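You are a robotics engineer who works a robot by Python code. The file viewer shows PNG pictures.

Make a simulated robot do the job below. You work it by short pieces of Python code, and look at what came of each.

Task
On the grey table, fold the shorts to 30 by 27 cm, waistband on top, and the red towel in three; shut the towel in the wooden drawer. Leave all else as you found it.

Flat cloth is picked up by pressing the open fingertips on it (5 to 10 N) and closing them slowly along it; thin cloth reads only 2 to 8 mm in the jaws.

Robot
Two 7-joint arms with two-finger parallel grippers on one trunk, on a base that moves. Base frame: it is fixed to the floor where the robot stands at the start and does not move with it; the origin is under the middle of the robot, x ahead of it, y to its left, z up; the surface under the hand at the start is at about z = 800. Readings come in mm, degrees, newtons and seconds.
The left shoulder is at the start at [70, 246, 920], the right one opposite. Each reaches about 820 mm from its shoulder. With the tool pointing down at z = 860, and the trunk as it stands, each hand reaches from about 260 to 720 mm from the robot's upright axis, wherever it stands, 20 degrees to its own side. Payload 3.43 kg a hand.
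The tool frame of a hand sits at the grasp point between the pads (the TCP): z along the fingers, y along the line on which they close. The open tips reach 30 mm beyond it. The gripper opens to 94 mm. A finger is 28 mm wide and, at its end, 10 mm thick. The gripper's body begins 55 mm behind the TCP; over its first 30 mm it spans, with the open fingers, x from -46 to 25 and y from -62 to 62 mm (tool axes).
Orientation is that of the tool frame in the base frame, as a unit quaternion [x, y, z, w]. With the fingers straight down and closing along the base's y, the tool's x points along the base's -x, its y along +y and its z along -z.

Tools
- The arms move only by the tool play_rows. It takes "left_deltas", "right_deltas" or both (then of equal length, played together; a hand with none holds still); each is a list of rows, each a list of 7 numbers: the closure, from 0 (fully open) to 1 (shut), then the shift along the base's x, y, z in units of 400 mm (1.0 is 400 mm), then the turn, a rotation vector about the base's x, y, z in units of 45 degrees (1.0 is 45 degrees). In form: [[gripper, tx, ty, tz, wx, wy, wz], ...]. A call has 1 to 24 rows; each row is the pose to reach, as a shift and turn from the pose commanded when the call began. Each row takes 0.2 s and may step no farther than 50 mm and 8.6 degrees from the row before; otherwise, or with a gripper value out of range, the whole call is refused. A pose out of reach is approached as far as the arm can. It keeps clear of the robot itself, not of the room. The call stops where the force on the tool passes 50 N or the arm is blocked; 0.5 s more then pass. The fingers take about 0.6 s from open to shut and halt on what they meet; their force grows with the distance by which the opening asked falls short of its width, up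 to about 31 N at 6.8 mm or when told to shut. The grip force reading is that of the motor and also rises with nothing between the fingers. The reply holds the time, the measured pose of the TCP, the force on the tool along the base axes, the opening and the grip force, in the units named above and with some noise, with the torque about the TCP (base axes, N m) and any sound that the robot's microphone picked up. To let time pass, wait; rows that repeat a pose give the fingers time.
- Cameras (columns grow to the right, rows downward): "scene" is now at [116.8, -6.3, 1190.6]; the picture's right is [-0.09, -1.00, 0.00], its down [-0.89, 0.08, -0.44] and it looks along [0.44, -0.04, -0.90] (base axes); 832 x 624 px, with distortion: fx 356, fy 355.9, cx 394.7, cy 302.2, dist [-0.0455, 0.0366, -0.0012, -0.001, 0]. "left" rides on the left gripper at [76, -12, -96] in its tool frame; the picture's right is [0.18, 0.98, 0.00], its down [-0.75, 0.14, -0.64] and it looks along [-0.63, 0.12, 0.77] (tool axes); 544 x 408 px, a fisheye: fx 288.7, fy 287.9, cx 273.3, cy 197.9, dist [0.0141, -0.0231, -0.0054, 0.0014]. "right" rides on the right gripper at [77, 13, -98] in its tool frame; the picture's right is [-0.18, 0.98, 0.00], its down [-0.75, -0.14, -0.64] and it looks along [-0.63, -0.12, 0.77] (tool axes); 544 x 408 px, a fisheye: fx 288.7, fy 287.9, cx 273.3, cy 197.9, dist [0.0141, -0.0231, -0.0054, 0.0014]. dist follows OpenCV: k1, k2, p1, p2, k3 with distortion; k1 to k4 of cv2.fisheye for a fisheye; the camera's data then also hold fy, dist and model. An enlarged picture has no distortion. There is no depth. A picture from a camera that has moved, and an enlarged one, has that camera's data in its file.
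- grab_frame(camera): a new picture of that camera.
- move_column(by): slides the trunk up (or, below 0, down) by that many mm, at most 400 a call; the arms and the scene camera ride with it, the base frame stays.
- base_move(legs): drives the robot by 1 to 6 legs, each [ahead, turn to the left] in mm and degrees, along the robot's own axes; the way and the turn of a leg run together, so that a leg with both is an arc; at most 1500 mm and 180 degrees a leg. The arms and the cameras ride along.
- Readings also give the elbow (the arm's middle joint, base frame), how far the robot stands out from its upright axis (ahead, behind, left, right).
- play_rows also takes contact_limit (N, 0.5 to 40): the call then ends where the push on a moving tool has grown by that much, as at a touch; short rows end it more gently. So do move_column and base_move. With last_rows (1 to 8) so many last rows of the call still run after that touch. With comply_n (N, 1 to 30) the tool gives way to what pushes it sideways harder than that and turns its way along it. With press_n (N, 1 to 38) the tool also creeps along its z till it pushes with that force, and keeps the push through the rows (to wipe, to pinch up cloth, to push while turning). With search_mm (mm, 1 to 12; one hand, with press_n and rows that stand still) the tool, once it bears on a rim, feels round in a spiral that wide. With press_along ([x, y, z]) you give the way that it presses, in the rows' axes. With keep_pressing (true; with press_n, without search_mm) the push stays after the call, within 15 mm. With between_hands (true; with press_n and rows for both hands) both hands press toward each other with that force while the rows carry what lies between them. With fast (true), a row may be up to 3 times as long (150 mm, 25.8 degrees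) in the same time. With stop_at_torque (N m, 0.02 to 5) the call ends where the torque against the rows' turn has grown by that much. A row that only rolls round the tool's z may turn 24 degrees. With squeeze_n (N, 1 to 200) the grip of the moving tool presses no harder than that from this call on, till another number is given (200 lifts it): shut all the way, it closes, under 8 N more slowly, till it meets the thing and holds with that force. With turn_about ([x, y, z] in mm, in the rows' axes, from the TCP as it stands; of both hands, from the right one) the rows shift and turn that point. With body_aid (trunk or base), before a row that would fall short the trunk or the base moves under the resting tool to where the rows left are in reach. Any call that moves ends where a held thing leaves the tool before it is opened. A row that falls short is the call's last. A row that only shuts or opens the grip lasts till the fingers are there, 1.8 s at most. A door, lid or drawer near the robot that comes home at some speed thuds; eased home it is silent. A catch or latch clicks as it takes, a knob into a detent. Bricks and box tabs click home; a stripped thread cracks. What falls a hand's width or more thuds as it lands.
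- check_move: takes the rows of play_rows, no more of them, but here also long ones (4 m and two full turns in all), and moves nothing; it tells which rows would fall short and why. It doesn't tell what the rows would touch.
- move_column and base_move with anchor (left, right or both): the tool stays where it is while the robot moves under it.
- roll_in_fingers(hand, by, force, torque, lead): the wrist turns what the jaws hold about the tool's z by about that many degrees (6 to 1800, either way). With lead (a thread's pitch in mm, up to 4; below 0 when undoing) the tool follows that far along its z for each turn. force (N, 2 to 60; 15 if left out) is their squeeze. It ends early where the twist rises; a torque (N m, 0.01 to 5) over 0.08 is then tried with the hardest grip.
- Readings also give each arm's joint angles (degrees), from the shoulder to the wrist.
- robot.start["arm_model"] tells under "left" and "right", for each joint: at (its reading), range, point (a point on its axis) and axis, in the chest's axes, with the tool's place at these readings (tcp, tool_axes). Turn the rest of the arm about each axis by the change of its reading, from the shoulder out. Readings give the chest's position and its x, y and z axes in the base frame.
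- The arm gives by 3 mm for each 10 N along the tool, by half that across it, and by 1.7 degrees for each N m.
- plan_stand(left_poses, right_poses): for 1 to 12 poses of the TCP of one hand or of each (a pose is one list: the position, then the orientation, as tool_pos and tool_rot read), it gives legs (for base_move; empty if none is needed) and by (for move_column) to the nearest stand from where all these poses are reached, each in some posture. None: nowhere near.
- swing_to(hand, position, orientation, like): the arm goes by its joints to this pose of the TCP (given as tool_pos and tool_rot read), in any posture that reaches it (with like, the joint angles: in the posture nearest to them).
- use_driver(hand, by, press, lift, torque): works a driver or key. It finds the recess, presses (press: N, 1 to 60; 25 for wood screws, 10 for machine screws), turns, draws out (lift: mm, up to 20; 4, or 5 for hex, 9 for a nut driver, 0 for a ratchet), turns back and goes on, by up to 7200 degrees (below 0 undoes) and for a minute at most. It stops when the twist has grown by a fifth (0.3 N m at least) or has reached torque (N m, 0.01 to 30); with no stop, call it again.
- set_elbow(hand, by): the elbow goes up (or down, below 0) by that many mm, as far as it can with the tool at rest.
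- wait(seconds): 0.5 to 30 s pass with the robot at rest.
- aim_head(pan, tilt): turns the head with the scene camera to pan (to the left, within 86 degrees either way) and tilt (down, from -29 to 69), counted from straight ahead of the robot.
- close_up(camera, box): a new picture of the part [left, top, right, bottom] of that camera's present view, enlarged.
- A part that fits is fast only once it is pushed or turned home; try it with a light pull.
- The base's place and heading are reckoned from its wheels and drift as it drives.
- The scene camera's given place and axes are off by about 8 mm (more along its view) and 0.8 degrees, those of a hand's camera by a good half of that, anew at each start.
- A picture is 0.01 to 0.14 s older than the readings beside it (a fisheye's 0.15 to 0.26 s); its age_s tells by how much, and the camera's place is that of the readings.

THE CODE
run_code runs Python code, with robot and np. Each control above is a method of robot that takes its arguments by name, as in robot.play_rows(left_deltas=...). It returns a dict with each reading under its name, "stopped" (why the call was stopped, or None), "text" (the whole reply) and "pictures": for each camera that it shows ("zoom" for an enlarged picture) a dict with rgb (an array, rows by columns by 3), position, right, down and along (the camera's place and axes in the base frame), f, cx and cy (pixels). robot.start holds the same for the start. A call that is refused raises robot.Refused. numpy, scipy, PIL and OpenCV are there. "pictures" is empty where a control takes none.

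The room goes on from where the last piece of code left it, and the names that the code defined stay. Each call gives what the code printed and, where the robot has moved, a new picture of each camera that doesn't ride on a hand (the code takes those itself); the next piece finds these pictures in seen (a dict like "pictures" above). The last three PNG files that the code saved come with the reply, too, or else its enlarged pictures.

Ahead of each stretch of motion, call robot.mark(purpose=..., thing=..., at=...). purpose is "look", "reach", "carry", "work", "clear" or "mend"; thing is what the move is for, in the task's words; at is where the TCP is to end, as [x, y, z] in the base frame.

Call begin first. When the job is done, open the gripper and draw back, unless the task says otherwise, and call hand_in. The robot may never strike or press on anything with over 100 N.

Request:
begin()

```text
The code runs in /workdir/runs/start0.
t: 0.0
left_tool_pos: [468.2, 189.7, 874.9]
left_tool_rot: [-0.001, 1.0, 0.0, -0.001]
left_contact_force: [0.0, 0.0, 0.0]
left_moment: [0.0, 0.0, 0.0]
left_opening: 94.0
left_gripper_force: 0.0
left_joint angles: [155.3, 29.9, 33.2, 105.2, -14.6, -85.9, 63.3]
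left_elbow: [201.0, 376.0, 1145.0]
right_tool_pos: [385.3, -177.8, 888.5]
right_tool_rot: [-0.001, 1.0, 0.001, 0.0]
right_contact_force: [0.0, 0.0, 0.0]
right_moment: [0.0, 0.0, 0.0]
right_opening: 94.0
right_gripper_force: 0.1
right_joint angles: [164.9, 38.8, 37.4, 121.4, -15.0, -89.5, 75.4]
right_elbow: [155.0, -414.0, 1143.0]
trunk travel left (down, up): [-500.0, 340.0]
robot x, y, heading: [2.6, 2.3, -0.2]
stands out: [530.0, 270.0, 450.0, 490.0]
chest position: [0.1, -0.0, 919.9]
chest axes: [[1.0, 0.0, -0.0001], [0.0, 1.0, 0.0], [0.0001, 0.0, 1.0]]
head pan, tilt: [-5.4, 63.7]
at 0 s; pictures: scene
```

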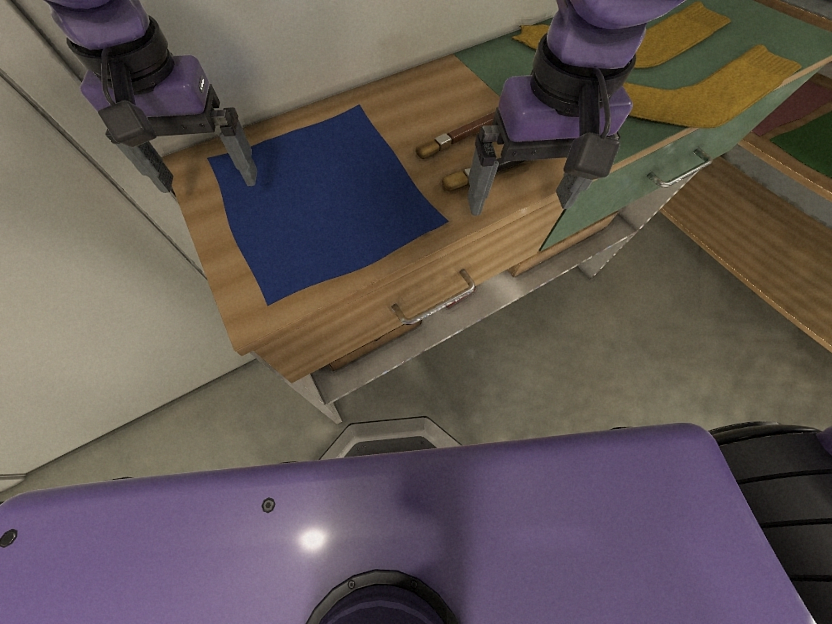

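```python
import json
from PIL import Image
print({k:(v if k!='pictures' else {c:{kk:vv for kk,vv in p.items() if kk!='rgb'} for c,p in v.items()}) for k,v in robot.start.items()})
robot.mark(purpose="look", thing="grey table", at=robot.start['right_tool_pos'])
r=robot.aim_head(pan=-60,tilt=30)
print(r['text'])
p=robot.grab_frame(camera='scene')
print(p.keys())
```

```text
{'stopped': None, 'text': 't: 0.0\nleft_tool_pos: [468.2, 189.7, 874.9]\nleft_tool_rot: [-0.001, 1.0, 0.0, -0.001]\nleft_contact_force: [0.0, 0.0, 0.0]\nleft_moment: [0.0, 0.0, 0.0]\nleft_opening: 94.0\nleft_gripper_force: 0.0\nleft_joint angles: [155.3, 29.9, 33.2, 105.2, -14.6, -85.9, 63.3]\nleft_elbow: [201.0, 376.0, 1145.0]\nright_tool_pos: [385.3, -177.8, 888.5]\nright_tool_rot: [-0.001, 1.0, 0.001, 0.0]\nright_contact_force: [0.0, 0.0, 0.0]\nright_moment: [0.0, 0.0, 0.0]\nright_opening: 94.0\nright_gripper_force: 0.1\nright_joint angles: [164.9, 38.8, 37.4, 121.4, -15.0, -89.5, 75.4]\nright_elbow: [155.0, -414.0, 1143.0]\ntrunk travel left (down, up): [-500.0, 340.0]\nrobot x, y, heading: [2.6, 2.3, -0.2]\nstands out: [530.0, 270.0, 450.0, 490.0]\nchest position: [0.1, -0.0, 919.9]\nchest axes: [[1.0, 0.0, -0.0001], [0.0, 1.0, 0.0], [0.0001, 0.0, 1.0]]\nhead pan, tilt: [-5.4, 63.7]', 't': 0.0, 'left_tool_pos': [468.2, 189.7, 874.9], 'left_tool_rot': [-0.001, 1.0, 0.0, -0.001], 'left_contact_force': [0.0, 0.0, 0.0], 'left_moment': [0.0, 0.0, 0.0], 'left_opening': 94.0, 'left_gripper_force': 0.0, 'left_joint angles': [155.3, 29.9, 33.2, 105.2, -14.6, -85.9, 63.3], 'left_elbow': [201.0, 376.0, 1145.0], 'right_tool_pos': [385.3, -177.8, 888.5], 'right_tool_rot': [-0.001, 1.0, 0.001, 0.0], 'right_contact_force': [0.0, 0.0, 0.0], 'right_moment': [0.0, 0.0, 0.0], 'right_opening': 94.0, 'right_gripper_force':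 0.1, 'right_joint angles': [164.9, 38.8, 37.4, 121.4, -15.0, -89.5, 75.4], 'right_elbow': [155.0, -414.0, 1143.0], 'trunk travel left (down, up)': [-500.0, 340.0], 'robot x, y, heading': [2.6, 2.3, -0.2], 'stands out': [530.0, 270.0, 450.0, 490.0], 'chest position': [0.1, -0.0, 919.9], 'chest axes': [[1.0, 0.0, -0.0001], [0.0, 1.0, 0.0], [0.0001, 0.0, 1.0]], 'head pan, tilt': [-5.4, 63.7], 'pictures': {'scene': {'position': array([ 116.8,   -6.3, 1190.6]), 'right': array([-0.094 , -0.9956,  0.    ]), 'down': array([-0.8922,  0.0842, -0.4437]), 'along': array([ 0.4418, -0.0417, -0.8962]), 'f': 356.0, 'cx': 394.7, 'cy': 302.2, 'fy': 355.9, 'dist': array([-0.0455,  0.0366, -0.0012, -0.001 ,  0.    ]), 'model': 'radial', 'age_s': 0.078}, 'right': {'position': array([ 308.6, -163.9,  985.8]), 'right': array([0.1816, 0.9834, 0.0011]), 'down': array([ 0.7535, -0.1399,  0.6425]), 'along': array([ 0.632 , -0.1158, -0.7664]), 'f': 288.7, 'cx': 273.3, 'cy': 197.9, 'fy': 287.9, 'dist': array([ 0.0141, -0.0231, -0.0054,  0.0014]), 'model': 'fisheye', 'age_s': 0.23}, 'left': {'position': array([392.6, 177.3, 971.7]), 'right': array([-1.854e-01,  9.826e-01,  9.000e-04]), 'down': array([0.7533, 0.1416, 0.6422]), 'along': array([ 0.6311,  0.1197, -0.7665]), 'f': 288.7, 'cx': 273.3, 'cy': 197.9, 'fy': 287.9, 'dist': array([ 0.0141, -0.0231, -0.0054,  0.0014]), 'model': 'fisheye', 'age_s': 0.209}}, 'arm_model': {'left': {'at': [155.3, 29.85, 33.24, 105.2, -14.61, -85.88, 63.25], 'range': [[-66.0, 170.0], [-23.0, 147.0], [-147.0, 147.0], [2.0, 144.0], [-164.0, 164.0], [-164.0, 164.0], [-172.0, 172.0]], 'point': [[69.9, 177.1, 0.1], [69.9, 246.3, 0.1], [101.4, 289.5, 68.5], [200.7, 376.3, 225.2], [298.0, 323.8, 214.4], [468.2, 189.8, 145.1], [468.1, 189.8, 90.1]], 'axis': [[0.0, -1.0, 0.0],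 [-0.9086, 0.0, 0.4177], [-0.3623, -0.4978, -0.788], [0.3241, 0.7254, -0.6073], [-0.7484, 0.5892, 0.3045], [-0.7723, -0.3908, 0.5009], [0.0008, 0.0002, 1.0]], 'slides': [False, False, False, False, False, False, False], 'tcp': [468.0, 189.7, -44.9], 'tool_axes': [[-1.0, -0.0016, 0.0008], [-0.0016, 1.0, -0.0002], [-0.0008, -0.0002, -1.0]]}, 'right': {'at': [164.87, 38.82, 37.38, 121.41, -15.03, -89.49, 75.38], 'range': [[-66.0, 170.0], [-23.0, 147.0], [-147.0, 147.0], [2.0, 144.0], [-164.0, 164.0], [-164.0, 164.0], [-172.0, 172.0]], 'point': [[69.9, -177.1, 0.1], [69.9, -246.3, 0.1], [87.6, -300.7, 65.4], [154.5, -413.7, 222.6], [240.8, -344.1, 216.8], [384.9, -178.0, 158.7], [384.9, -177.9, 103.7]], 'axis': [[0.0, -1.0, 0.0], [0.9653, 0.0, -0.261], [0.2033, -0.6268, 0.7522], [-0.4561, 0.6191, 0.6392], [0.6334, 0.7304, -0.2554], [0.8386, -0.2172, -0.4995], [0.0011, 0.0011, -1.0]], 'slides': [False, False, False, False, False, False, False], 'tcp': [385.1, -177.8, -31.3], 'tool_axes': [[-1.0, -0.001, -0.0011], [-0.001, 1.0, 0.0011], [0.0011, 0.0011, -1.0]]}}}
t: 1.6
left_tool_pos: [468.2, 189.7, 874.9]
left_tool_rot: [-0.001, 1.0, 0.0, -0.001]
left_contact_force: [-0.2, -0.4, 0.0]
left_moment: [0.06, -0.04, 0.0]
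left_opening: 94.0
left_gripper_force: 0.1
left_joint angles: [155.3, 29.9, 33.2, 105.2, -14.6, -85.9, 63.3]
left_elbow: [201.0, 376.0, 1145.0]
right_tool_pos: [385.3, -177.8, 888.5]
right_tool_rot: [-0.001, 1.0, 0.001, 0.0]
right_contact_force: [0.2, -0.1, 0.2]
right_moment: [0.01, 0.03, 0.0]
right_opening: 94.0
right_gripper_force: 0.1
right_joint angles: [164.9, 38.8, 37.4, 121.4, -15.0, -89.5, 75.4]
right_elbow: [155.0, -414.0, 1143.0]
trunk travel left (down, up): [-500.0, 340.0]
robot x, y, heading: [2.6, 2.3, -0.2]
stands out: [530.0, 270.0, 450.0, 490.0]
chest position: [0.1, -0.0, 919.9]
chest axes: [[1.0, 0.0, -0.0001], [0.0, 1.0, 0.0], [0.0001, 0.0, 1.0]]
head pan, tilt: [-59.9, 30.0]
dict_keys(['stopped', 'text', 'taken', 'pictures'])
at 2 s; pictures: scene
```

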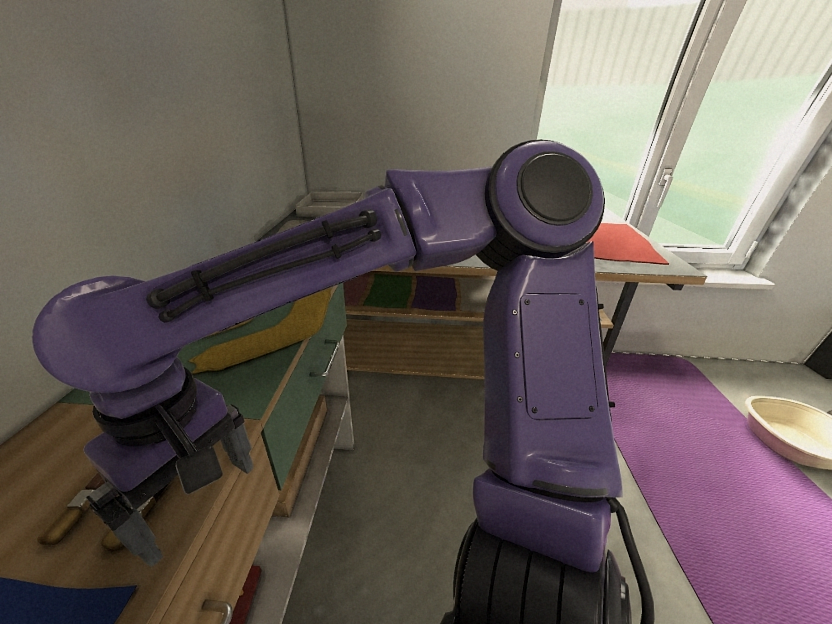

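```python
import cv2
views={}
def save(pic,name):
    Image.fromarray(np.asarray(pic['rgb']).astype(np.uint8)).save(name)
views['p-60']=seen['scene']
robot.aim_head(pan=-86,tilt=32)
views['p-86']=robot.grab_frame(camera='scene')['pictures']['scene']
save(views['p-86'],'a.png')
robot.aim_head(pan=80,tilt=35)
views['p80']=robot.grab_frame(camera='scene')['pictures']['scene']
for c in ('left','right'):
    views[c+'0']=robot.grab_frame(camera=c)['pictures'][c]
    save(views[c+'0'],c+'.png')
```

```text
at 6 s; pictures: scene, a.png, left.png, right.png
```

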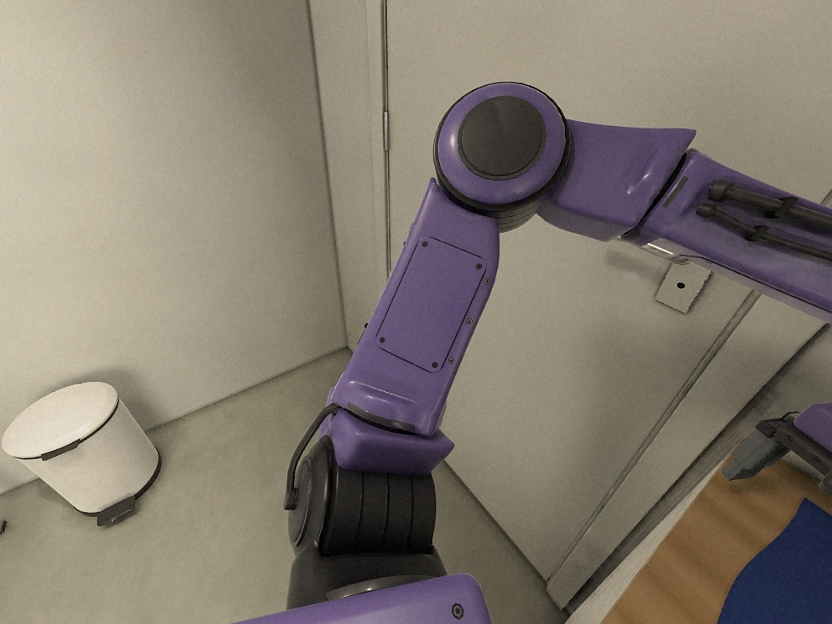

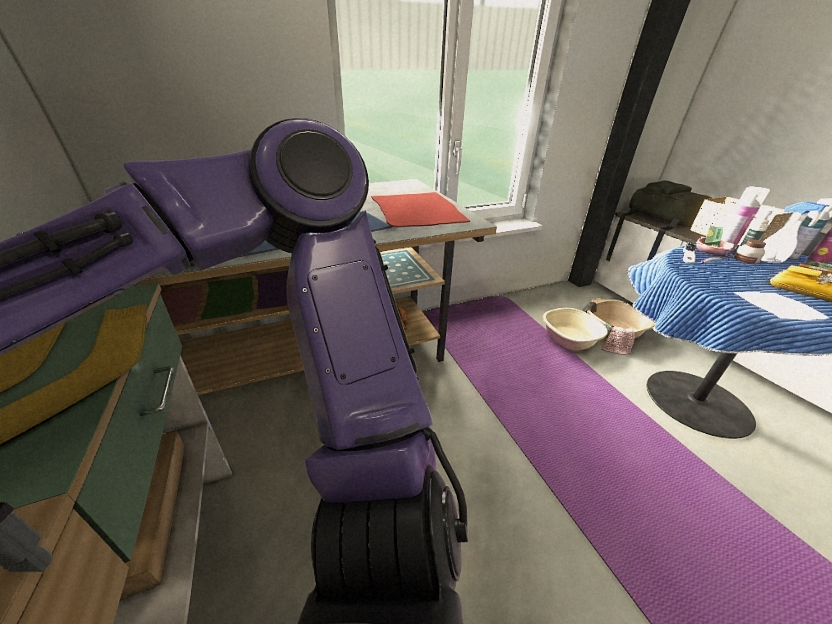

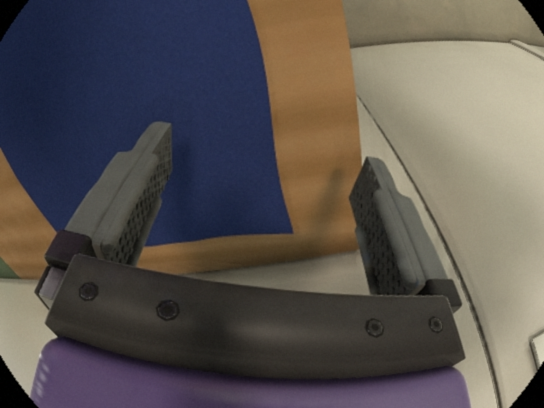

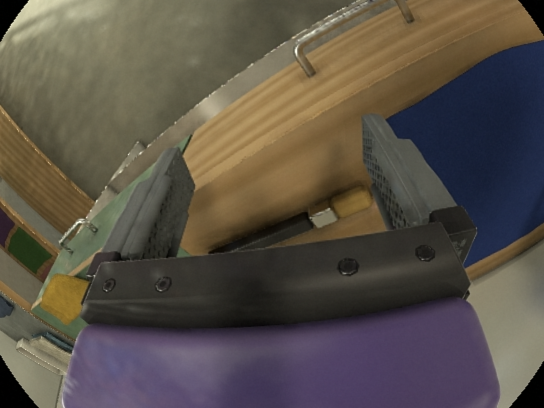

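```python
views['s']=robot.start['pictures']['scene']
def ray(p,uv):
    uv=np.asarray(uv,float).reshape(-1,1,2)
    K=np.array([[p['f'],0,p['cx']],[0,p.get('fy',p['f']),p['cy']],[0,0,1]])
    d=p.get('dist',None)
    if d is None or p.get('model') is None or not np.any(d):
        n=(uv.reshape(-1,2)-[p['cx'],p['cy']])/[K[0,0],K[1,1]]
    elif p['model']=='fisheye':
        n=cv2.fisheye.undistortPoints(uv,K,np.asarray(d,float)[:4]).reshape(-1,2)
    else:
        n=cv2.undistortPointsIter(uv,K,np.asarray(d,float),None,None,(3,100,1e-9)).reshape(-1,2)
    R=np.array([p['right'],p['down'],p['along']]).T
    v=np.c_[n,np.ones(len(n))]@R.T
    return v/np.linalg.norm(v,axis=1,keepdims=True)
def onz(p,uv,z):
    v=ray(p,uv);o=np.asarray(p['position'],float)
    t=(z-o[2])/v[:,2]
    return o+v*t[:,None]
def proj(p,X):
    X=np.asarray(X,float).reshape(-1,3)
    R=np.array([p['right'],p['down'],p['along']])
    c=(X-p['position'])@R.T
    K=np.array([[p['f'],0,p['cx']],[0,p.get('fy',p['f']),p['cy']],[0,0,1]])
    d=p.get('dist',None)
    if d is None or p.get('model') is None or not np.any(d):
        return c[:,:2]/c[:,2:]*[K[0,0],K[1,1]]+[p['cx'],p['cy']]
    if p['model']=='fisheye':
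        return cv2.fisheye.projectPoints(c.reshape(-1,1,3),np.zeros(3),np.zeros(3),K,np.asarray(d,float)[:4])[0].reshape(-1,2)
    return cv2.projectPoints(c.reshape(-1,1,3),np.zeros(3),np.zeros(3),K,np.asarray(d,float))[0].reshape(-1,2)
def tri(obs):
    A=np.zeros((3,3));b=np.zeros(3)
    for p,uv in obs:
        v=ray(p,uv)[0];M=np.eye(3)-np.outer(v,v);A+=M;b+=M@np.asarray(p['position'],float)
    X=np.linalg.solve(A,b)
    return X,[np.round(proj(p,X)[0]-uv,1) for p,uv in obs]
np.set_printoptions(precision=1,suppress=True,linewidth=160)
s=views['s']
print('chest top',onz(s,[(240,353),(160,157),(562,200),(455,56),(829,60)],800))
print('floor',onz(s,[(340,423),(590,277),(255,358),(0,480)],0))
print('handle', tri([(s,(406,321)),(views['right0'],(397,2))]), tri([(s,(472,289)),(views['right0'],(296,45))]))
print('blue', tri([(s,(448,221)),(views['right0'],(386,119))]), tri([(s,(208,158)),(views['left0'],(293,233))]))
a=views['p-86'];b=views['p-60']
print('table legs',onz(a,[(441,361),(232,476),(508,296),(425,312),(650,623),(831,568),(700,405),(575,335)],0))
for z in (700,750,800,850,900):
    print(z,onz(a,[(496,228),(470,221),(435,193),(372,196),(388,224),(415,180),(190,272)],z)[:,:2].tolist())
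print('left floor',onz(views['p80'],[(347,348),(548,582),(0,494),(115,520)],0))
```

```text
chest top [[ 261.   158.9  800. ]
 [ 594.4  315.2  800. ]
 [ 450.5 -280.8  800. ]
 [ 817.1 -187.6  800. ]
 [ 706.3 -824.5  800. ]]
floor [[ 288.9  153.8    0. ]
 [ 740.9 -833.4    0. ]
 [ 533.1  443.1    0. ]
 [ 226.2 1156.2    0. ]]
handle (array([324.6, -43.9, 699.6]), [array([0.7, 0.8]), array([1.1, 1.1])]) (array([ 359.3, -149.4,  716.4]), [array([1.6, 1.3]), array([2.8, 2. ])])
blue (array([ 396. , -103.8,  828.5]), [array([2.3, 5.3]), array([ 5.6, 10.1])]) (array([536.1, 216.9, 837. ]), [array([-0.4,  2.3]), array([-2.2,  4. ])])
table legs [[  -81.4 -1515.      0. ]
 [  713.4  -814.9     0. ]
 [ -560.3 -2207.3     0. ]
 [    2.  -1970.9     0. ]
 [ -601.5  -500.2     0. ]
 [-1182.   -696.5     0. ]
 [-1243.1 -1294.2    -0. ]
 [ -863.4 -1791.      0. ]]
700 [[-272.30091009028587, -1588.761933892705], [-169.67122866973563, -1670.1760569042228], [-23.345863748188364, -2130.8551666326885], [322.84779895470587, -2042.4512862482327], [195.81028220835088, -1601.8326052815767], [96.406728808623, -2432.1837918424644], [812.9464610822189, -1095.0619651516058]]
750 [[-241.64036031444533, -1450.1050098096628], [-148.55762600278348, -1523.9457260294114], [-15.843922934403409, -1941.7709650854615], [298.14567812171, -1861.5907014809552], [182.9256047936206, -1461.959804790267], [92.76889357061157, -2215.069020508282], [742.653767028059, -1002.3306195561078]]
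800 [[-210.9798105386048, -1311.4480857266205], [-127.44402333583132, -1377.7153951546], [-8.34198212061844, -1752.6867635382348], [273.4435572887141, -1680.7301167136777], [170.04092737889027, -1322.0870042989577], [89.13105833260012, -1997.9542491740992], [672.3610729738991, -909.5992739606096]]
850 [[-180.31926076276426, -1172.791161643578], [-106.33042066887917, -1231.4850642797885], [-0.8400413068334771, -1563.6025619910079], [248.7414364557182, -1499.8695319464002], [157.15624996415994, -1182.2142038076483], [85.49322309458867, -1780.8394778399163], [602.0683789197392, -816.8679283651113]]
900 [[-149.65871098692372, -1034.1342375605357], [-85.21681800192702, -1085.254733404977], [6.661899506951492, -1374.5183604437811], [224.03931562272226, -1319.0089471791227], [144.27157254942964, -1042.3414033163388], [81.85538785657724, -1563.7247065057338], [531.7756848655793, -724.136582769613]]
left floor [[   60.2  1465.7     0. ]
 [  561.6   374.1     0. ]
 [-1136.9   939.8     0. ]
 [ -731.    771.2     0. ]]
at 6 s; pictures: none, as the robot has not moved
```

```python
robot.mark(purpose="reach", thing="shorts on the grey table", at=[200,-700,888])
r=robot.base_move(legs=[[-220,0],[0,-66]])
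print(r['text'])
r=robot.aim_head(pan=0,tilt=32)
views['t0']=robot.grab_frame(camera='scene')['pictures']['scene']
```

```text
t: 10.7
left_tool_pos: [148.5, -354.2, 874.7]
left_tool_rot: [0.548, 0.836, 0.0, -0.001]
left_contact_force: [0.0, -1.1, -0.9]
left_moment: [0.15, 0.0, 0.0]
left_opening: 94.0
left_gripper_force: 0.0
left_joint angles: [155.4, 29.8, 33.2, 105.3, -14.6, -85.8, 63.2]
left_elbow: [214.0, -35.0, 1145.0]
right_tool_pos: [-221.4, -424.6, 888.3]
right_tool_rot: [0.548, 0.836, 0.001, 0.0]
right_contact_force: [-1.0, -0.2, 1.2]
right_moment: [0.02, -0.14, -0.01]
right_opening: 94.0
right_gripper_force: 0.1
right_joint angles: [164.9, 38.8, 37.3, 121.4, -15.0, -89.4, 75.3]
right_elbow: [-529.0, -306.0, 1143.0]
trunk travel left (down, up): [-500.0, 340.0]
robot x, y, heading: [-210.2, -0.6, -66.5]
stands out: [530.0, 270.0, 450.0, 490.0]
chest position: [-211.3, -0.3, 919.9]
chest axes: [[0.3973, -0.9177, -0.0001], [0.9177, 0.3973, 0.0001], [0.0, -0.0001, 1.0]]
head pan, tilt: [80.1, 35.1]
at 13 s; pictures: scene
```

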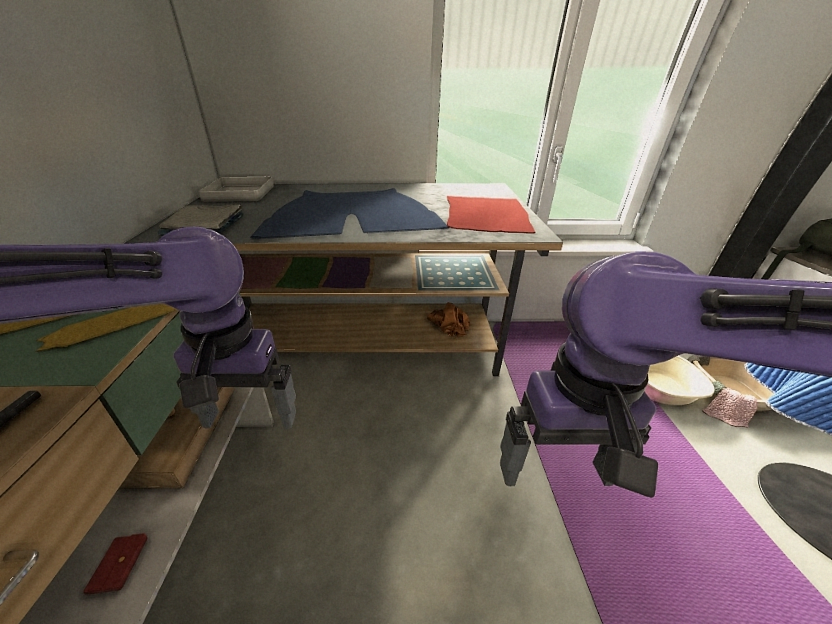

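```python
z=robot.close_up(camera='scene',box=[230,160,580,270])['pictures']['zoom']
views['t0z']=z
save(z,'a.png')
print({k:v for k,v in z.items() if k!='rgb'},z['rgb'].shape)
t=views['t0']
for pa,pb in [((496,228),(562,242)),((470,221),(534,232)),((435,193),(517,199)),((372,196),(448,196)),((388,224),(448,226)),((441,361),(496,375))]:
    print(tri([(a,pa),(t,pb)]))
```

```text
{'position': array([-152. , -136.4, 1237.4]), 'right': array([-0.9, -0.4,  0. ]), 'down': array([-0.2,  0.5, -0.8]), 'along': array([ 0.3, -0.8, -0.5]), 'f': 836.4, 'cx': 390.5, 'cy': 520.4, 'age_s': 0.097} (627, 832, 3)
(array([ -224. , -1371.6,   780.7]), [array([ 0. , -0.6]), array([-0.1,  0.7])])
(array([ -129.5, -1392.6,   795.5]), [array([-0. , -0.1]), array([-0. ,  0.2])])
(array([  -14.3, -1904.6,   761.9]), [array([-0. , -0.4]), array([-0.1,  0.5])])
(array([  285.1, -1765.8,   777.6]), [array([-0. , -0.2]), array([-0. ,  0.2])])
(array([  176.7, -1395. ,   772.6]), [array([0. , 0.3]), array([ 0. , -0.3])])
(array([  -92. , -1626.9,   -94.4]), [array([-0. , -0.5]), array([-0.1,  0.5])])
at 13 s; pictures: a.png
```

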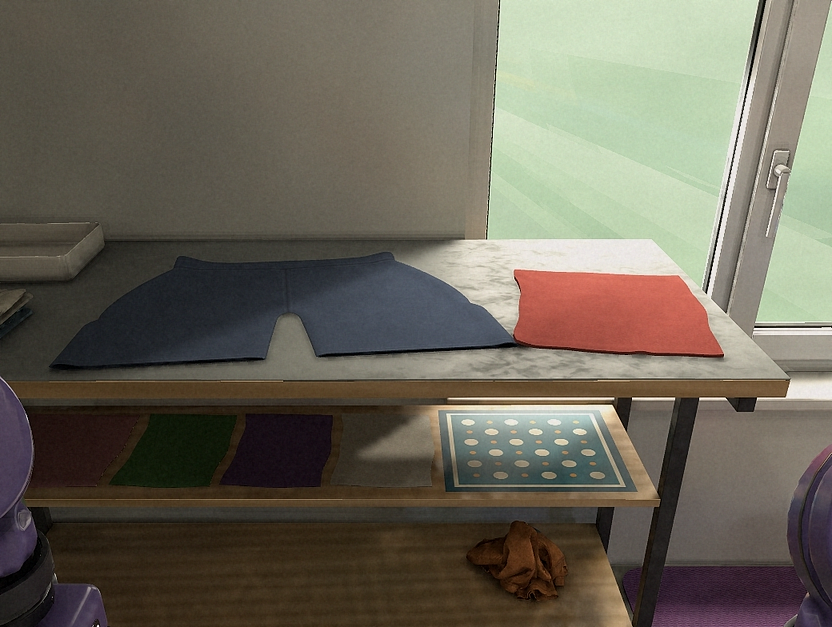

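```python
pts={'wbL':(178,257),'wbR':(392,252),'hemLo':(50,367),'hemLi':(265,358),'crotch':(288,313),'hemRi':(318,356),'hemRo':(517,346),
'tFL':(514,269),'tFR':(681,276),'tNR':(724,356),'tNL':(514,343),'tabNR':(789,379),'tabFR':(654,239),'tabNL':(30,379),'tabFL':(110,240)}
th=np.radians(-65.5)
F=np.array([np.cos(th),np.sin(th),0]);Lf=np.array([-np.sin(th),np.cos(th),0])
for zz in (780,800):
  print(zz)
  for k,uv in pts.items():
    X=onz(z,uv,zz)[0]; print(' ',k,X,'f,l',round(X@F),round(X@Lf))
print(onz(t,[(100,392),(178,310),(136,456)],800)@np.array([F,Lf]).T)
print(onz(t,[(496,375),(272,426),(603,623),(505,360)],0)@np.array([F,Lf]).T)
print(np.array([-210.2,-0.6,0])@np.array([F,Lf]).T)
```

```text
780
  wbL [  954.4 -1574.6   780. ] f,l 1829 216
  wbR [  563.4 -1788.4   780. ] f,l 1861 -229
  hemLo [ 762.8 -994.7  780. ] f,l 1222 282
  hemLi [  493.9 -1150.8   780. ] f,l 1252 -28
  crotch [  566.1 -1348.3   780. ] f,l 1462 -44
  hemRi [  425.1 -1189.7   780. ] f,l 1259 -107
  hemRo [  163.  -1350.1   780. ] f,l 1296 -412
  tFL [  289.8 -1765.4   780. ] f,l 1727 -468
  tFR [  -20.1 -1846.7   780. ] f,l 1672 -784
  tNR [ -134.1 -1433.1   780. ] f,l 1248 -716
  tNL [  171. -1361.   780.] f,l 1309 -409
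  tabNR [ -226.2 -1375.9   780. ] f,l 1158 -776
  tabFR [   72.7 -2124.1   780. ] f,l 1963 -815
  tabNL [ 756.4 -948.3  780. ] f,l 1177 295
  tabFL [ 1178.1 -1633.2   780. ] f,l 1975 395
800
  wbL [  906.1 -1511.7   800. ] f,l 1751 198
  wbR [  532.1 -1716.2   800. ] f,l 1782 -227
  hemLo [ 722.8 -957.2  800. ] f,l 1171 261
  hemLi [  465.7 -1106.5   800. ] f,l 1200 -35
  crotch [  534.7 -1295.3   800. ] f,l 1400 -51
  hemRi [  399.9 -1143.7   800. ] f,l 1207 -110
  hemRo [  149.2 -1297.1   800. ] f,l 1242 -402
  tFL [  270.5 -1694.1   800. ] f,l 1654 -456
  tFR [  -25.8 -1772.    800. ] f,l 1602 -758
  tNR [ -134.9 -1376.4   800. ] f,l 1197 -694
  tNL [  156.8 -1307.5   800. ] f,l 1255 -399
  tabNR [ -223.  -1321.7   800. ] f,l 1110 -751
  tabFR [   62.9 -2037.2   800. ] f,l 1880 -788
  tabNL [ 716.7 -912.8  800. ] f,l 1128 274
  tabFL [ 1120.  -1567.8   800. ] f,l 1891 369
[[485.6 287.6]
 [734.2 282.9]
 [365.1 156.5]]
[[1347.8 -719.6]
 [1057.5  307.3]
 [ 399.2 -762.1]
 [1457.7 -795.5]]
[ -86.6 -191.5]
at 13 s; pictures: none, as the robot has not moved
```

```python
from scipy.spatial.transform import Rotation as Rot
th=np.radians(-66.5)
F=np.array([np.cos(th),np.sin(th),0]);Lf=np.array([-np.sin(th),np.cos(th),0]);Z=np.array([0,0,1.])
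def W(f,l,z): return f*F+l*Lf+z*Z
def T(X): 
    X=np.asarray(X,float); return X@np.array([F,Lf,Z]).T
def ori(yaw=0,tilt=0,tdir=0):
    # yaw rel. to table heading; tilt: fingers lean toward direction tdir (rel. table heading)
    R0=Rot.from_euler('z',np.degrees(th)+yaw,degrees=True)*Rot.from_quat([0,1,0,0])
    a=th+np.radians(tdir)
    d=np.array([np.cos(a),np.sin(a),0]); ax=np.cross(-Z,d)
    return Rot.from_rotvec(ax*np.radians(tilt))*R0
def pose(f,l,z,*a,**k): return list(W(f,l,z))+list(ori(*a,**k).as_quat())
for k,uv in pts.items():
    print(k,T(onz(z,uv,800)[0]))
def stand_after(legs,x=-210.2,y=-0.6,h=-66.5):
    for d,tn in legs:
        n=50
        for i in range(n):
            h+=tn/n/2; x+=d/n*np.cos(np.radians(h)); y+=d/n*np.sin(np.radians(h)); h+=tn/n/2
    return T([x,y,0])[:2],round(h-np.degrees(th),1)
for nm,kw in {'L far':dict(left_poses=[pose(1740,210,830)]),'R far':dict(right_poses=[pose(1770,-190,830)]),
  'both far':dict(left_poses=[pose(1740,210,830)],right_poses=[pose(1770,-190,830)]),
  'both far t30':dict(left_poses=[pose(1740,210,830,0,30)],right_poses=[pose(1770,-190,830,0,30)]),
  'both 1650':dict(left_poses=[pose(1650,210,830)],right_poses=[pose(1650,-190,830)]),
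  'both 1550':dict(left_poses=[pose(1550,210,830)],right_poses=[pose(1550,-190,830)]),
  'both 1450':dict(left_poses=[pose(1450,210,830)],right_poses=[pose(1450,-190,830)])}.items():
    try:
        r=robot.plan_stand(**kw); print(nm,r['text']); 
        if r.get('legs') is not None: print('   ->',stand_after(r['legs']))
    except Exception as e: print(nm,'ERR',e)
```

```text
wbL [1747.6  228.1  800. ]
wbR [1786.1 -196.3  800. ]
hemLo [1166.   281.2  800. ]
hemLi [1200.4  -14.2  800. ]
crotch [1401.   -26.1  800. ]
hemRi [1208.3  -89.3  800. ]
hemRo [1249.  -380.4  800. ]
tFL [1661.5 -427.5  800. ]
tFR [1614.7 -730.3  800. ]
tNR [1208.5 -672.6  800. ]
tNL [1261.6 -377.5  800. ]
tabNR [1123.2 -731.5  800. ]
tabFR [1893.3 -754.7  800. ]
tabNL [1122.9  293.3  800. ]
tabFL [1884.3  401.9  800. ]
L far legs: [[0.0, 12.1], [1073.8, 0.0], [0.0, -72.1]]
by: 100.0
   -> (array([966.7,  32.1]), np.float64(-60.0))
R far legs: [[0.0, 4.1], [1052.7, 0.0], [0.0, 55.9]]
by: 100.0
   -> (array([ 966.7, -117.7]), np.float64(60.0))
both far legs: None
by: None
both far t30 legs: None
by: None
both 1650 legs: None
by: None
both 1550 legs: [[0.0, 12.1], [1073.8, 0.0], [0.0, -12.1]]
by: 100.0
   -> (array([966.7,  32.1]), np.float64(0.0))
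both 1450 legs: [[0.0, 13.0], [1000.6, 0.0], [0.0, -13.0]]
by: 0.0
   -> (array([891.7,  32.1]), np.float64(0.0))
at 13 s; pictures: scene
```

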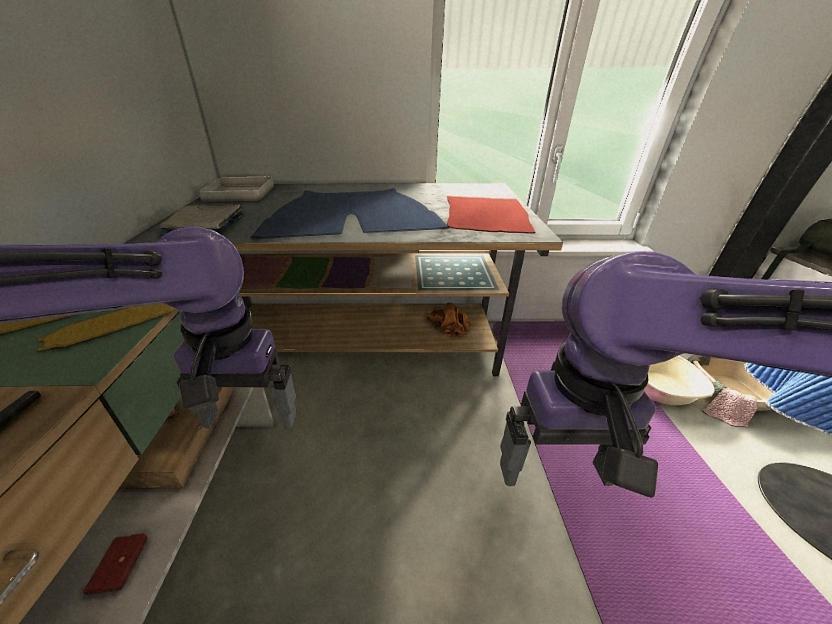

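```python
robot.mark(purpose="reach", thing="shorts on the grey table", at=list(W(950,100,1025)))
r=robot.move_column(by=150)
views['t1']=robot.grab_frame(camera='scene')['pictures']['scene']
views['t1z']=robot.close_up(camera='scene',box=[230,200,580,330])['pictures']['zoom']
r=robot.base_move(legs=[[280,18],[280,-18]])
print(r['text'])
views['t2']=robot.grab_frame(camera='scene')['pictures']['scene']
save(views['t1z'],'a.png')
```

```text
t: 19.1
left_tool_pos: [442.3, -837.3, 1024.2]
left_tool_rot: [0.556, 0.831, 0.001, -0.001]
left_contact_force: [0.3, -0.6, 0.1]
left_moment: [0.06, 0.04, 0.02]
left_opening: 94.0
left_gripper_force: 0.0
left_joint angles: [155.5, 29.7, 33.0, 105.3, -14.5, -85.8, 63.1]
left_elbow: [512.0, -518.0, 1295.0]
right_tool_pos: [71.1, -902.2, 1038.2]
right_tool_rot: [0.556, 0.831, 0.001, 0.0]
right_contact_force: [-0.1, -0.6, 0.6]
right_moment: [0.07, 0.0, 0.0]
right_opening: 94.0
right_gripper_force: 0.1
right_joint angles: [165.0, 38.6, 37.2, 121.2, -14.8, -89.4, 75.1]
right_elbow: [-235.0, -777.0, 1293.0]
trunk travel left (down, up): [-650.0, 190.0]
robot x, y, heading: [87.2, -474.1, -67.6]
stands out: [530.0, 270.0, 450.0, 490.0]
chest position: [88.2, -477.7, 1069.5]
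chest axes: [[0.382, -0.9242, -0.001], [0.9242, 0.382, 0.0002], [0.0002, -0.001, 1.0]]
head pan, tilt: [0.1, 32.0]
at 19 s; pictures: scene, a.png
```

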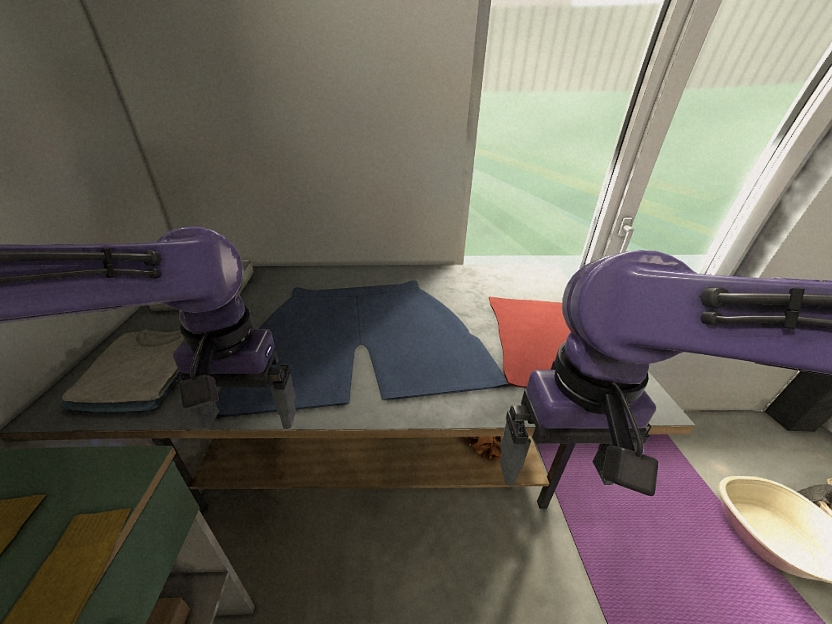

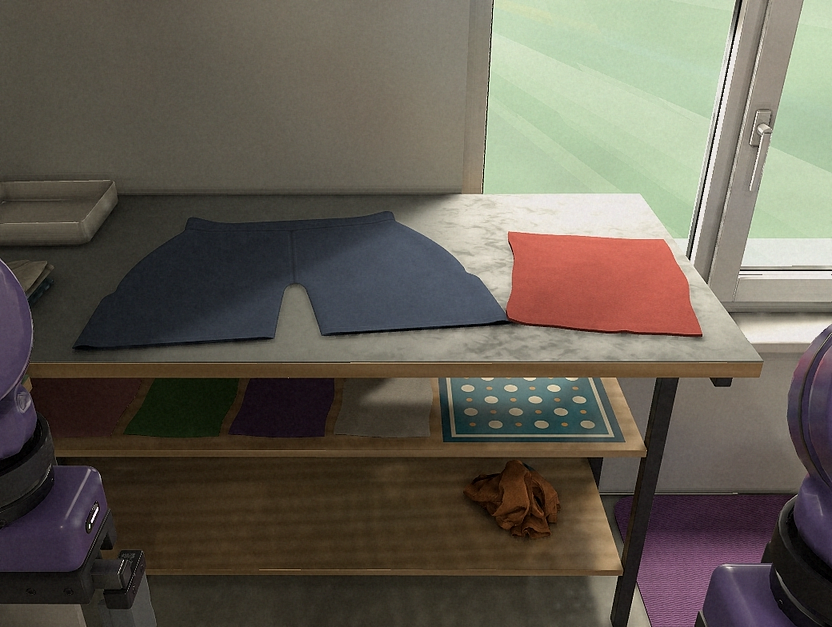

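```python
views['t2z']=robot.close_up(camera='scene',box=[200,240,580,450])['pictures']['zoom']
save(views['t2z'],'a.png')
z1=views['t1z'];t2=views['t2']
p1={'wbL':(189,217),'wbR':(391,211),'hemLo':(74,349),'hemLi':(274,337),'crotch':(293,283),'hemRi':(322,335),'hemRo':(507,323),
'tFL':(508,232),'tFR':(666,239),'tNR':(702,336),'tNL':(506,319),'tabNR':(762,361),'tabFR':(640,194)}
p2={'wbL':(295,287),'wbR':(416,281),'hemLi':(349,403),'crotch':(361,345),'hemRi':(383,399),'hemRo':(509,384),'tFL':(489,297),'tabNR':(694,425)}
for k in p1:
    o=[(z,pts[k]),(z1,p1[k])]
    X,e=tri(o); print(k,T(X),e)
    if k in p2:
        X,e=tri(o+[(t2,p2[k])]); print('   ',T(X),e)
print(T([87.2,-474.1,0]))
```

```text
wbL [1618.2  195.   833.7] [array([0.4, 0. ]), array([-0.4,  0.1])]
    [1583.   184.3  843.9] [array([ 1.4, -0.6]), array([0.8, 1.3]), array([-1.3, -0.3])]
wbR [1650.1 -195.2  834.5] [array([-0.5,  0. ]), array([0.4, 0. ])]
    [1609.2 -195.4  846.6] [array([-0.3, -0.9]), array([0.6, 1.2]), array([-0.2, -0.2])]
hemLo [1097.2  250.6  827.5] [array([ 0.7, -0.1]), array([-0.7,  0.1])]
hemLi [1146.1  -23.4  821. ] [array([ 0.5, -0. ]), array([-0.5,  0.1])]
    [1125.4  -27.   830.1] [array([ 0.7, -0.9]), array([-0.2,  1.1]), array([-0.3, -0.2])]
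crotch [1339.5  -33.2  820.1] [array([-0.4,  0. ]), array([0.4, 0. ])]
    [1310.9  -38.   831. ] [array([ 0.3, -0.9]), array([1.2, 1.1]), array([-1. , -0.1])]
hemRi [1150.1  -94.1  822.2] [array([-0.3,  0. ]), array([0.3, 0. ])]
    [1136.6  -95.8  828.2] [array([-0.1, -0.6]), array([0.6, 0.6]), array([-0.4, -0. ])]
hemRo [1187.2 -369.1  822.9] [array([-1.1, -0.1]), array([1. , 0.1])]
    [1171.1 -367.3  830.2] [array([-0.5, -1. ]), array([1.5, 0.6]), array([-0.7,  0.2])]
tFL [1536.9 -409.5  834.1] [array([0.1, 0. ]), array([-0.1,  0. ])]
    [1517.6 -406.8  840.3] [array([ 0.3, -0.5]), array([-0.1,  0.6]), array([-0.1, -0. ])]
tFR [1523.2 -698.4  825.8] [array([-0.1,  0. ]), array([0.1, 0. ])]
tNR [1137.6 -642.7  827.1] [array([-0.2,  0. ]), array([0.2, 0.1])]
tNL [1206.4 -368.8  820.2] [array([-0.2,  0. ]), array([0.2, 0. ])]
tabNR [1082.2 -710.6  817. ] [array([-0.1,  0. ]), array([0.1, 0.1])]
    [1059.5 -698.6  827.2] [array([-0.3, -0.6]), array([-0.6,  1.6]), array([ 0.7, -0.6])]
tabFR [1762.7 -712.4  831.5] [array([-1.1, -0.1]), array([1.1, 0.2])]
[ 469.5 -109.1    0. ]
at 19 s; pictures: a.png
```

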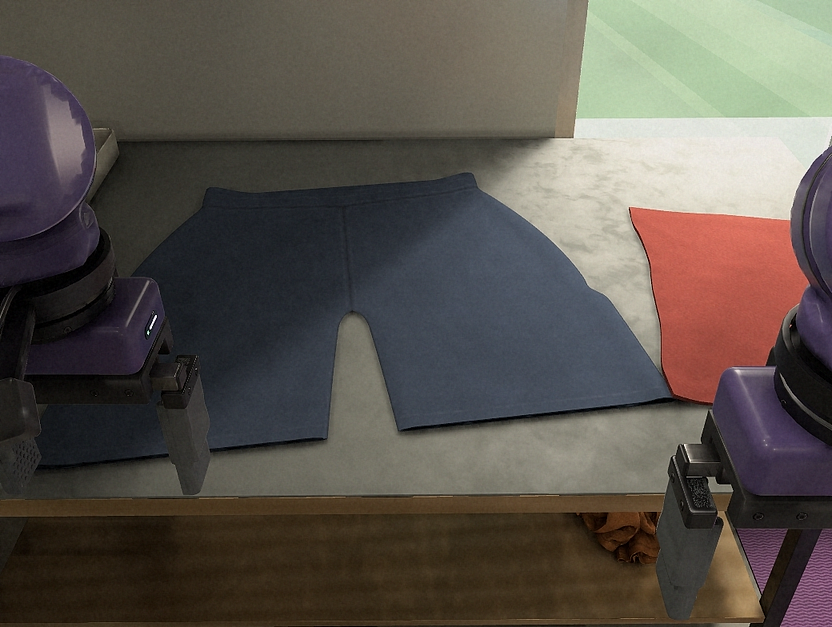

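```python
from scipy.optimize import least_squares
def corr(p,rv,dp=(0,0,0),od=None):
    q=dict(p);R=np.array([p['right'],p['down'],p['along']]).T
    R2=R@Rot.from_rotvec(np.radians(rv)).as_matrix()
    pos=np.asarray(p['position'],float)+R@np.asarray(dp,float)
    if od is not None:
        Rz=Rot.from_euler('z',od[2],degrees=True).as_matrix()
        R2=Rz@R2; pos=pos+[od[0],od[1],0]
    q['right'],q['down'],q['along']=R2.T; q['position']=pos
    return q
z2=views['t2z']
p2z={'wbL':(207,187),'wbR':(471,173),'hemLi':(327,437),'crotch':(352,310),'hemRi':(399,429),'hemRo':(672,397),'tFL':(629,208)}
keys=list(p1)
X0=np.array([onz(z1,p1[k],820)[0][:2] for k in keys])
def res(x):
    rv=x[:3];od=x[3:6];zt=x[6];P=x[9:].reshape(-1,2);leg=np.r_[x[7:9],0]
    c0=corr(z,rv);c1=corr(z1,rv);c2=corr(z2,rv,od=od);c2f=corr(t2,rv,od=od)
    out=[]
    for k,pp in zip(keys,P):
        X=np.r_[pp,zt+(0 if k.startswith('tab') else 3 if k.startswith('t') else 7)]
        out+=list(proj(c0,X)[0]-pts[k])+list(proj(c1,X)[0]-p1[k])
        if k in p2z: out+=list(proj(c2,X)[0]-p2z[k])
        elif k in p2: out+=list(proj(c2f,X)[0]-p2[k])
    out+=list((proj(corr(t,rv),leg)[0]-(496,375))/2)+list((proj(c2f,leg)[0]-(542,507))/2)
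    out+=list(rv/0.8)+list(od/np.array([8,8,0.7]))
    return np.array(out)
x0=np.r_[np.zeros(6),820,W(1340,-700,0)[:2],X0.ravel()]
sol=least_squares(res,x0)
print(sol.x[:7].round(2).tolist(),np.abs(sol.fun).max(),np.sqrt(np.mean(sol.fun**2)))
cov=np.linalg.inv(sol.jac.T@sol.jac);print(np.sqrt(np.diag(cov))[:7].round(2).tolist())
G={k:T(np.r_[pp,sol.x[6]]) for k,pp in zip(keys,sol.x[9:].reshape(-1,2))}
for k in G: print(k,G[k])
print('leg',T(np.r_[sol.x[7:9],0]))
d=lambda a,b: round(np.linalg.norm(G[a]-G[b]))
print('waist',d('wbL','wbR'),'hem',d('hemLo','hemRo'),'side',d('wbL','hemLo'),d('wbR','hemRo'),'leg w',d('hemLo','hemLi'),d('hemRo','hemRi'),'towel',d('tFL','tFR'),d('tNL','tNR'),d('tFL','tNL'),d('tFR','tNR'))
```

```text
[-0.74, -0.16, 0.2, 0.5, -1.26, 0.19, 805.89] 1.69887836261438 0.7326277557069308
[0.12, 0.49, 0.34, 5.05, 3.75, 0.15, 3.24]
wbL [1611.   199.6  805.9]
wbR [1643.1 -192.2  805.9]
hemLo [1097.5  256.3  805.9]
hemLi [1129.6  -22.1  805.9]
crotch [1317.3  -32.8  805.9]
hemRi [1137.7  -91.4  805.9]
hemRo [1174.2 -365.5  805.9]
tFL [1543.4 -409.1  805.9]
tFR [1505.7 -691.5  805.9]
tNR [1136.7 -642.1  805.9]
tNL [1190.8 -364.6  805.9]
tabNR [1065.5 -703.3  805.9]
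tabFR [1761.6 -710.9  805.9]
leg [1318.  -679.8    0. ]
waist 393 hem 627 side 517 500 leg w 280 277 towel 285 283 355 372
at 19 s; pictures: none, as the robot has not moved
```

```python
RV=sol.x[:3].copy()
cur=(87.2,-474.1,-67.6)
def q(nm,**kw):
    try:
        r=robot.plan_stand(**kw)
        print(nm,r['text'].replace('\n',' '), '->',stand_after(r['legs'],*cur) if r.get('legs') is not None else None)
    except Exception as e: print(nm,'ERR',e)
for f in (1500,1550,1600,1650,1700,1800):
    q('both %d'%f,left_poses=[pose(f,150,835)],right_poses=[pose(f,-250,835)])
for f in (1600,1700,1750,1800,1900):
    q('R %d'%f,right_poses=[pose(f,-200,835)])
q('left side',left_poses=[pose(1400,700,935)],right_poses=[pose(1400,400,935)])
q('right side',left_poses=[pose(1500,-800,935)],right_poses=[pose(1500,-1200,935)])
q('fold',left_poses=[pose(1120,225,835),pose(1195,-335,835)],right_poses=[pose(1590,175,835,0,30),pose(1620,-170,835,0,30)])
q('fold2',right_poses=[pose(1120,225,835),pose(1195,-335,835)],left_poses=[pose(1590,175,835,0,30),pose(1620,-170,835,0,30)])
```

```text
both 1500 legs: [[525.0, 0.0]] by: 0.0 -> (array([ 994.5, -119.2]), np.float64(-1.1))
both 1550 legs: [[0.0, 8.1], [530.3, 0.0], [0.0, -8.1]] by: 0.0 -> (array([995.9, -44.5]), np.float64(-1.1))
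both 1600 legs: [[0.0, 8.1], [530.3, 0.0], [0.0, -8.1]] by: 0.0 -> (array([995.9, -44.5]), np.float64(-1.1))
both 1650 legs: [[0.0, 8.1], [530.3, 0.0], [0.0, -8.1]] by: 0.0 -> (array([995.9, -44.5]), np.float64(-1.1))
both 1700 legs: None by: None -> None
both 1800 legs: None by: None -> None
R 1600 legs: [[525.0, 0.0], [0.0, 15.0]] by: 0.0 -> (array([ 994.5, -119.2]), np.float64(13.9))
R 1700 legs: [[0.0, 8.1], [530.3, 0.0], [0.0, 21.9]] by: 0.0 -> (array([995.9, -44.5]), np.float64(28.9))
R 1750 legs: [[0.0, 8.1], [530.3, 0.0], [0.0, 21.9]] by: 0.0 -> (array([995.9, -44.5]), np.float64(28.9))
R 1800 legs: None by: None -> None
R 1900 legs: None by: None -> None
left side legs: None by: None -> None
right side legs: [[0.0, -55.0], [915.5, 0.0], [0.0, 55.0]] by: 0.0 -> (array([ 980.2, -869. ]), np.float64(-1.1))
fold legs: None by: None -> None
fold2 legs: None by: None -> None
at 19 s; pictures: scene
```

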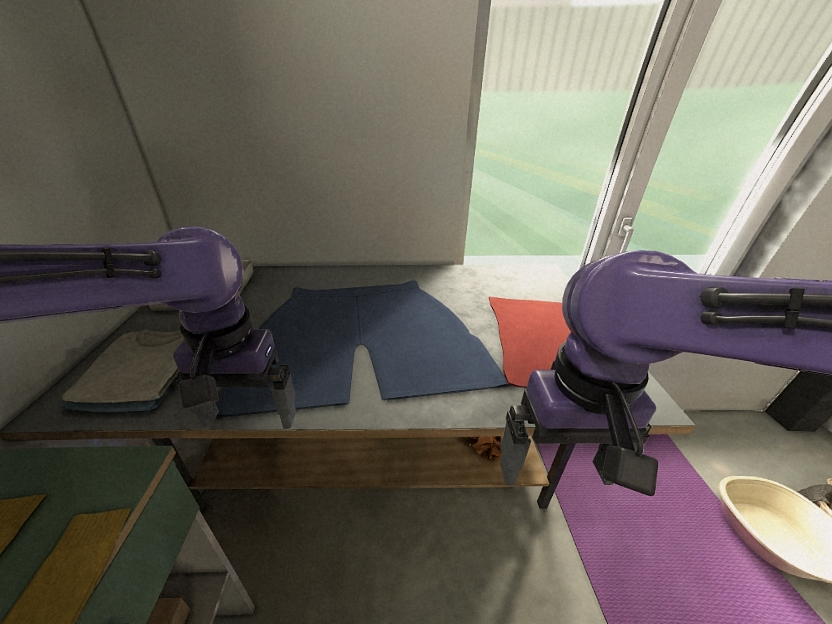

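```python
ZT=804.
def top(p,f0=1030,f1=1780,l0=420,l1=-760,zz=ZT+5,s=1.0,grid=100,gain=1.0,marks=()):
    ff=np.arange(f1,f0,-1/s);ll=np.arange(l0,l1,-1/s)
    LL,FF=np.meshgrid(ll,ff)
    X=FF[...,None]*F+LL[...,None]*Lf+zz*Z
    uv=proj(p,X.reshape(-1,3)).reshape(len(ff),len(ll),2).astype(np.float32)
    im=cv2.remap(np.asarray(p['rgb']).astype(np.uint8),uv[...,0],uv[...,1],cv2.INTER_CUBIC)
    if gain!=1: im=(255*(im/255.)**(1/gain)).astype(np.uint8)
    im=np.ascontiguousarray(im)
    if grid:
        ov=im.copy()
        for f in range(int(np.ceil(f0/grid))*grid,int(f1),grid):
            y=int((f1-f)*s);cv2.line(ov,(0,y),(im.shape[1],y),(255,255,0),1)
        for l in range(int(np.ceil(l1/grid))*grid,int(l0),grid):
            x=int((l0-l)*s);cv2.line(ov,(x,0),(x,im.shape[0]),(255,255,0),1)
        im=cv2.addWeighted(ov,.3,im,.7,0)
        for f in range(int(np.ceil(f0/grid))*grid,int(f1),grid):
            cv2.putText(im,str(f),(2,int((f1-f)*s)-2),0,.4,(255,255,0),1)
        for l in range(int(np.ceil(l1/grid))*grid,int(l0),grid):
            cv2.putText(im,str(l),(int((l0-l)*s)+2,12),0,.4,(255,255,0),1)
    for m in marks:
        cv2.circle(im,(int((l0-m[1])*s),int((f1-m[0])*s)),3,(0,255,0),-1)
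    return im
def sv(im,n): Image.fromarray(im).save(n)
sv(top(corr(z1,RV),gain=1.4,zz=810),'a.png')
sv(top(corr(z2,RV,od=sol.x[3:6]),gain=1.4,zz=810),'b.png')
zz=robot.close_up(camera='scene',box=[400,270,540,410])['pictures']['zoom']
sv((255*(np.asarray(zz['rgb'])/255.)**(1/1.4)).astype(np.uint8),'c.png')
```

```text
at 19 s; pictures: a.png, b.png, c.png
```

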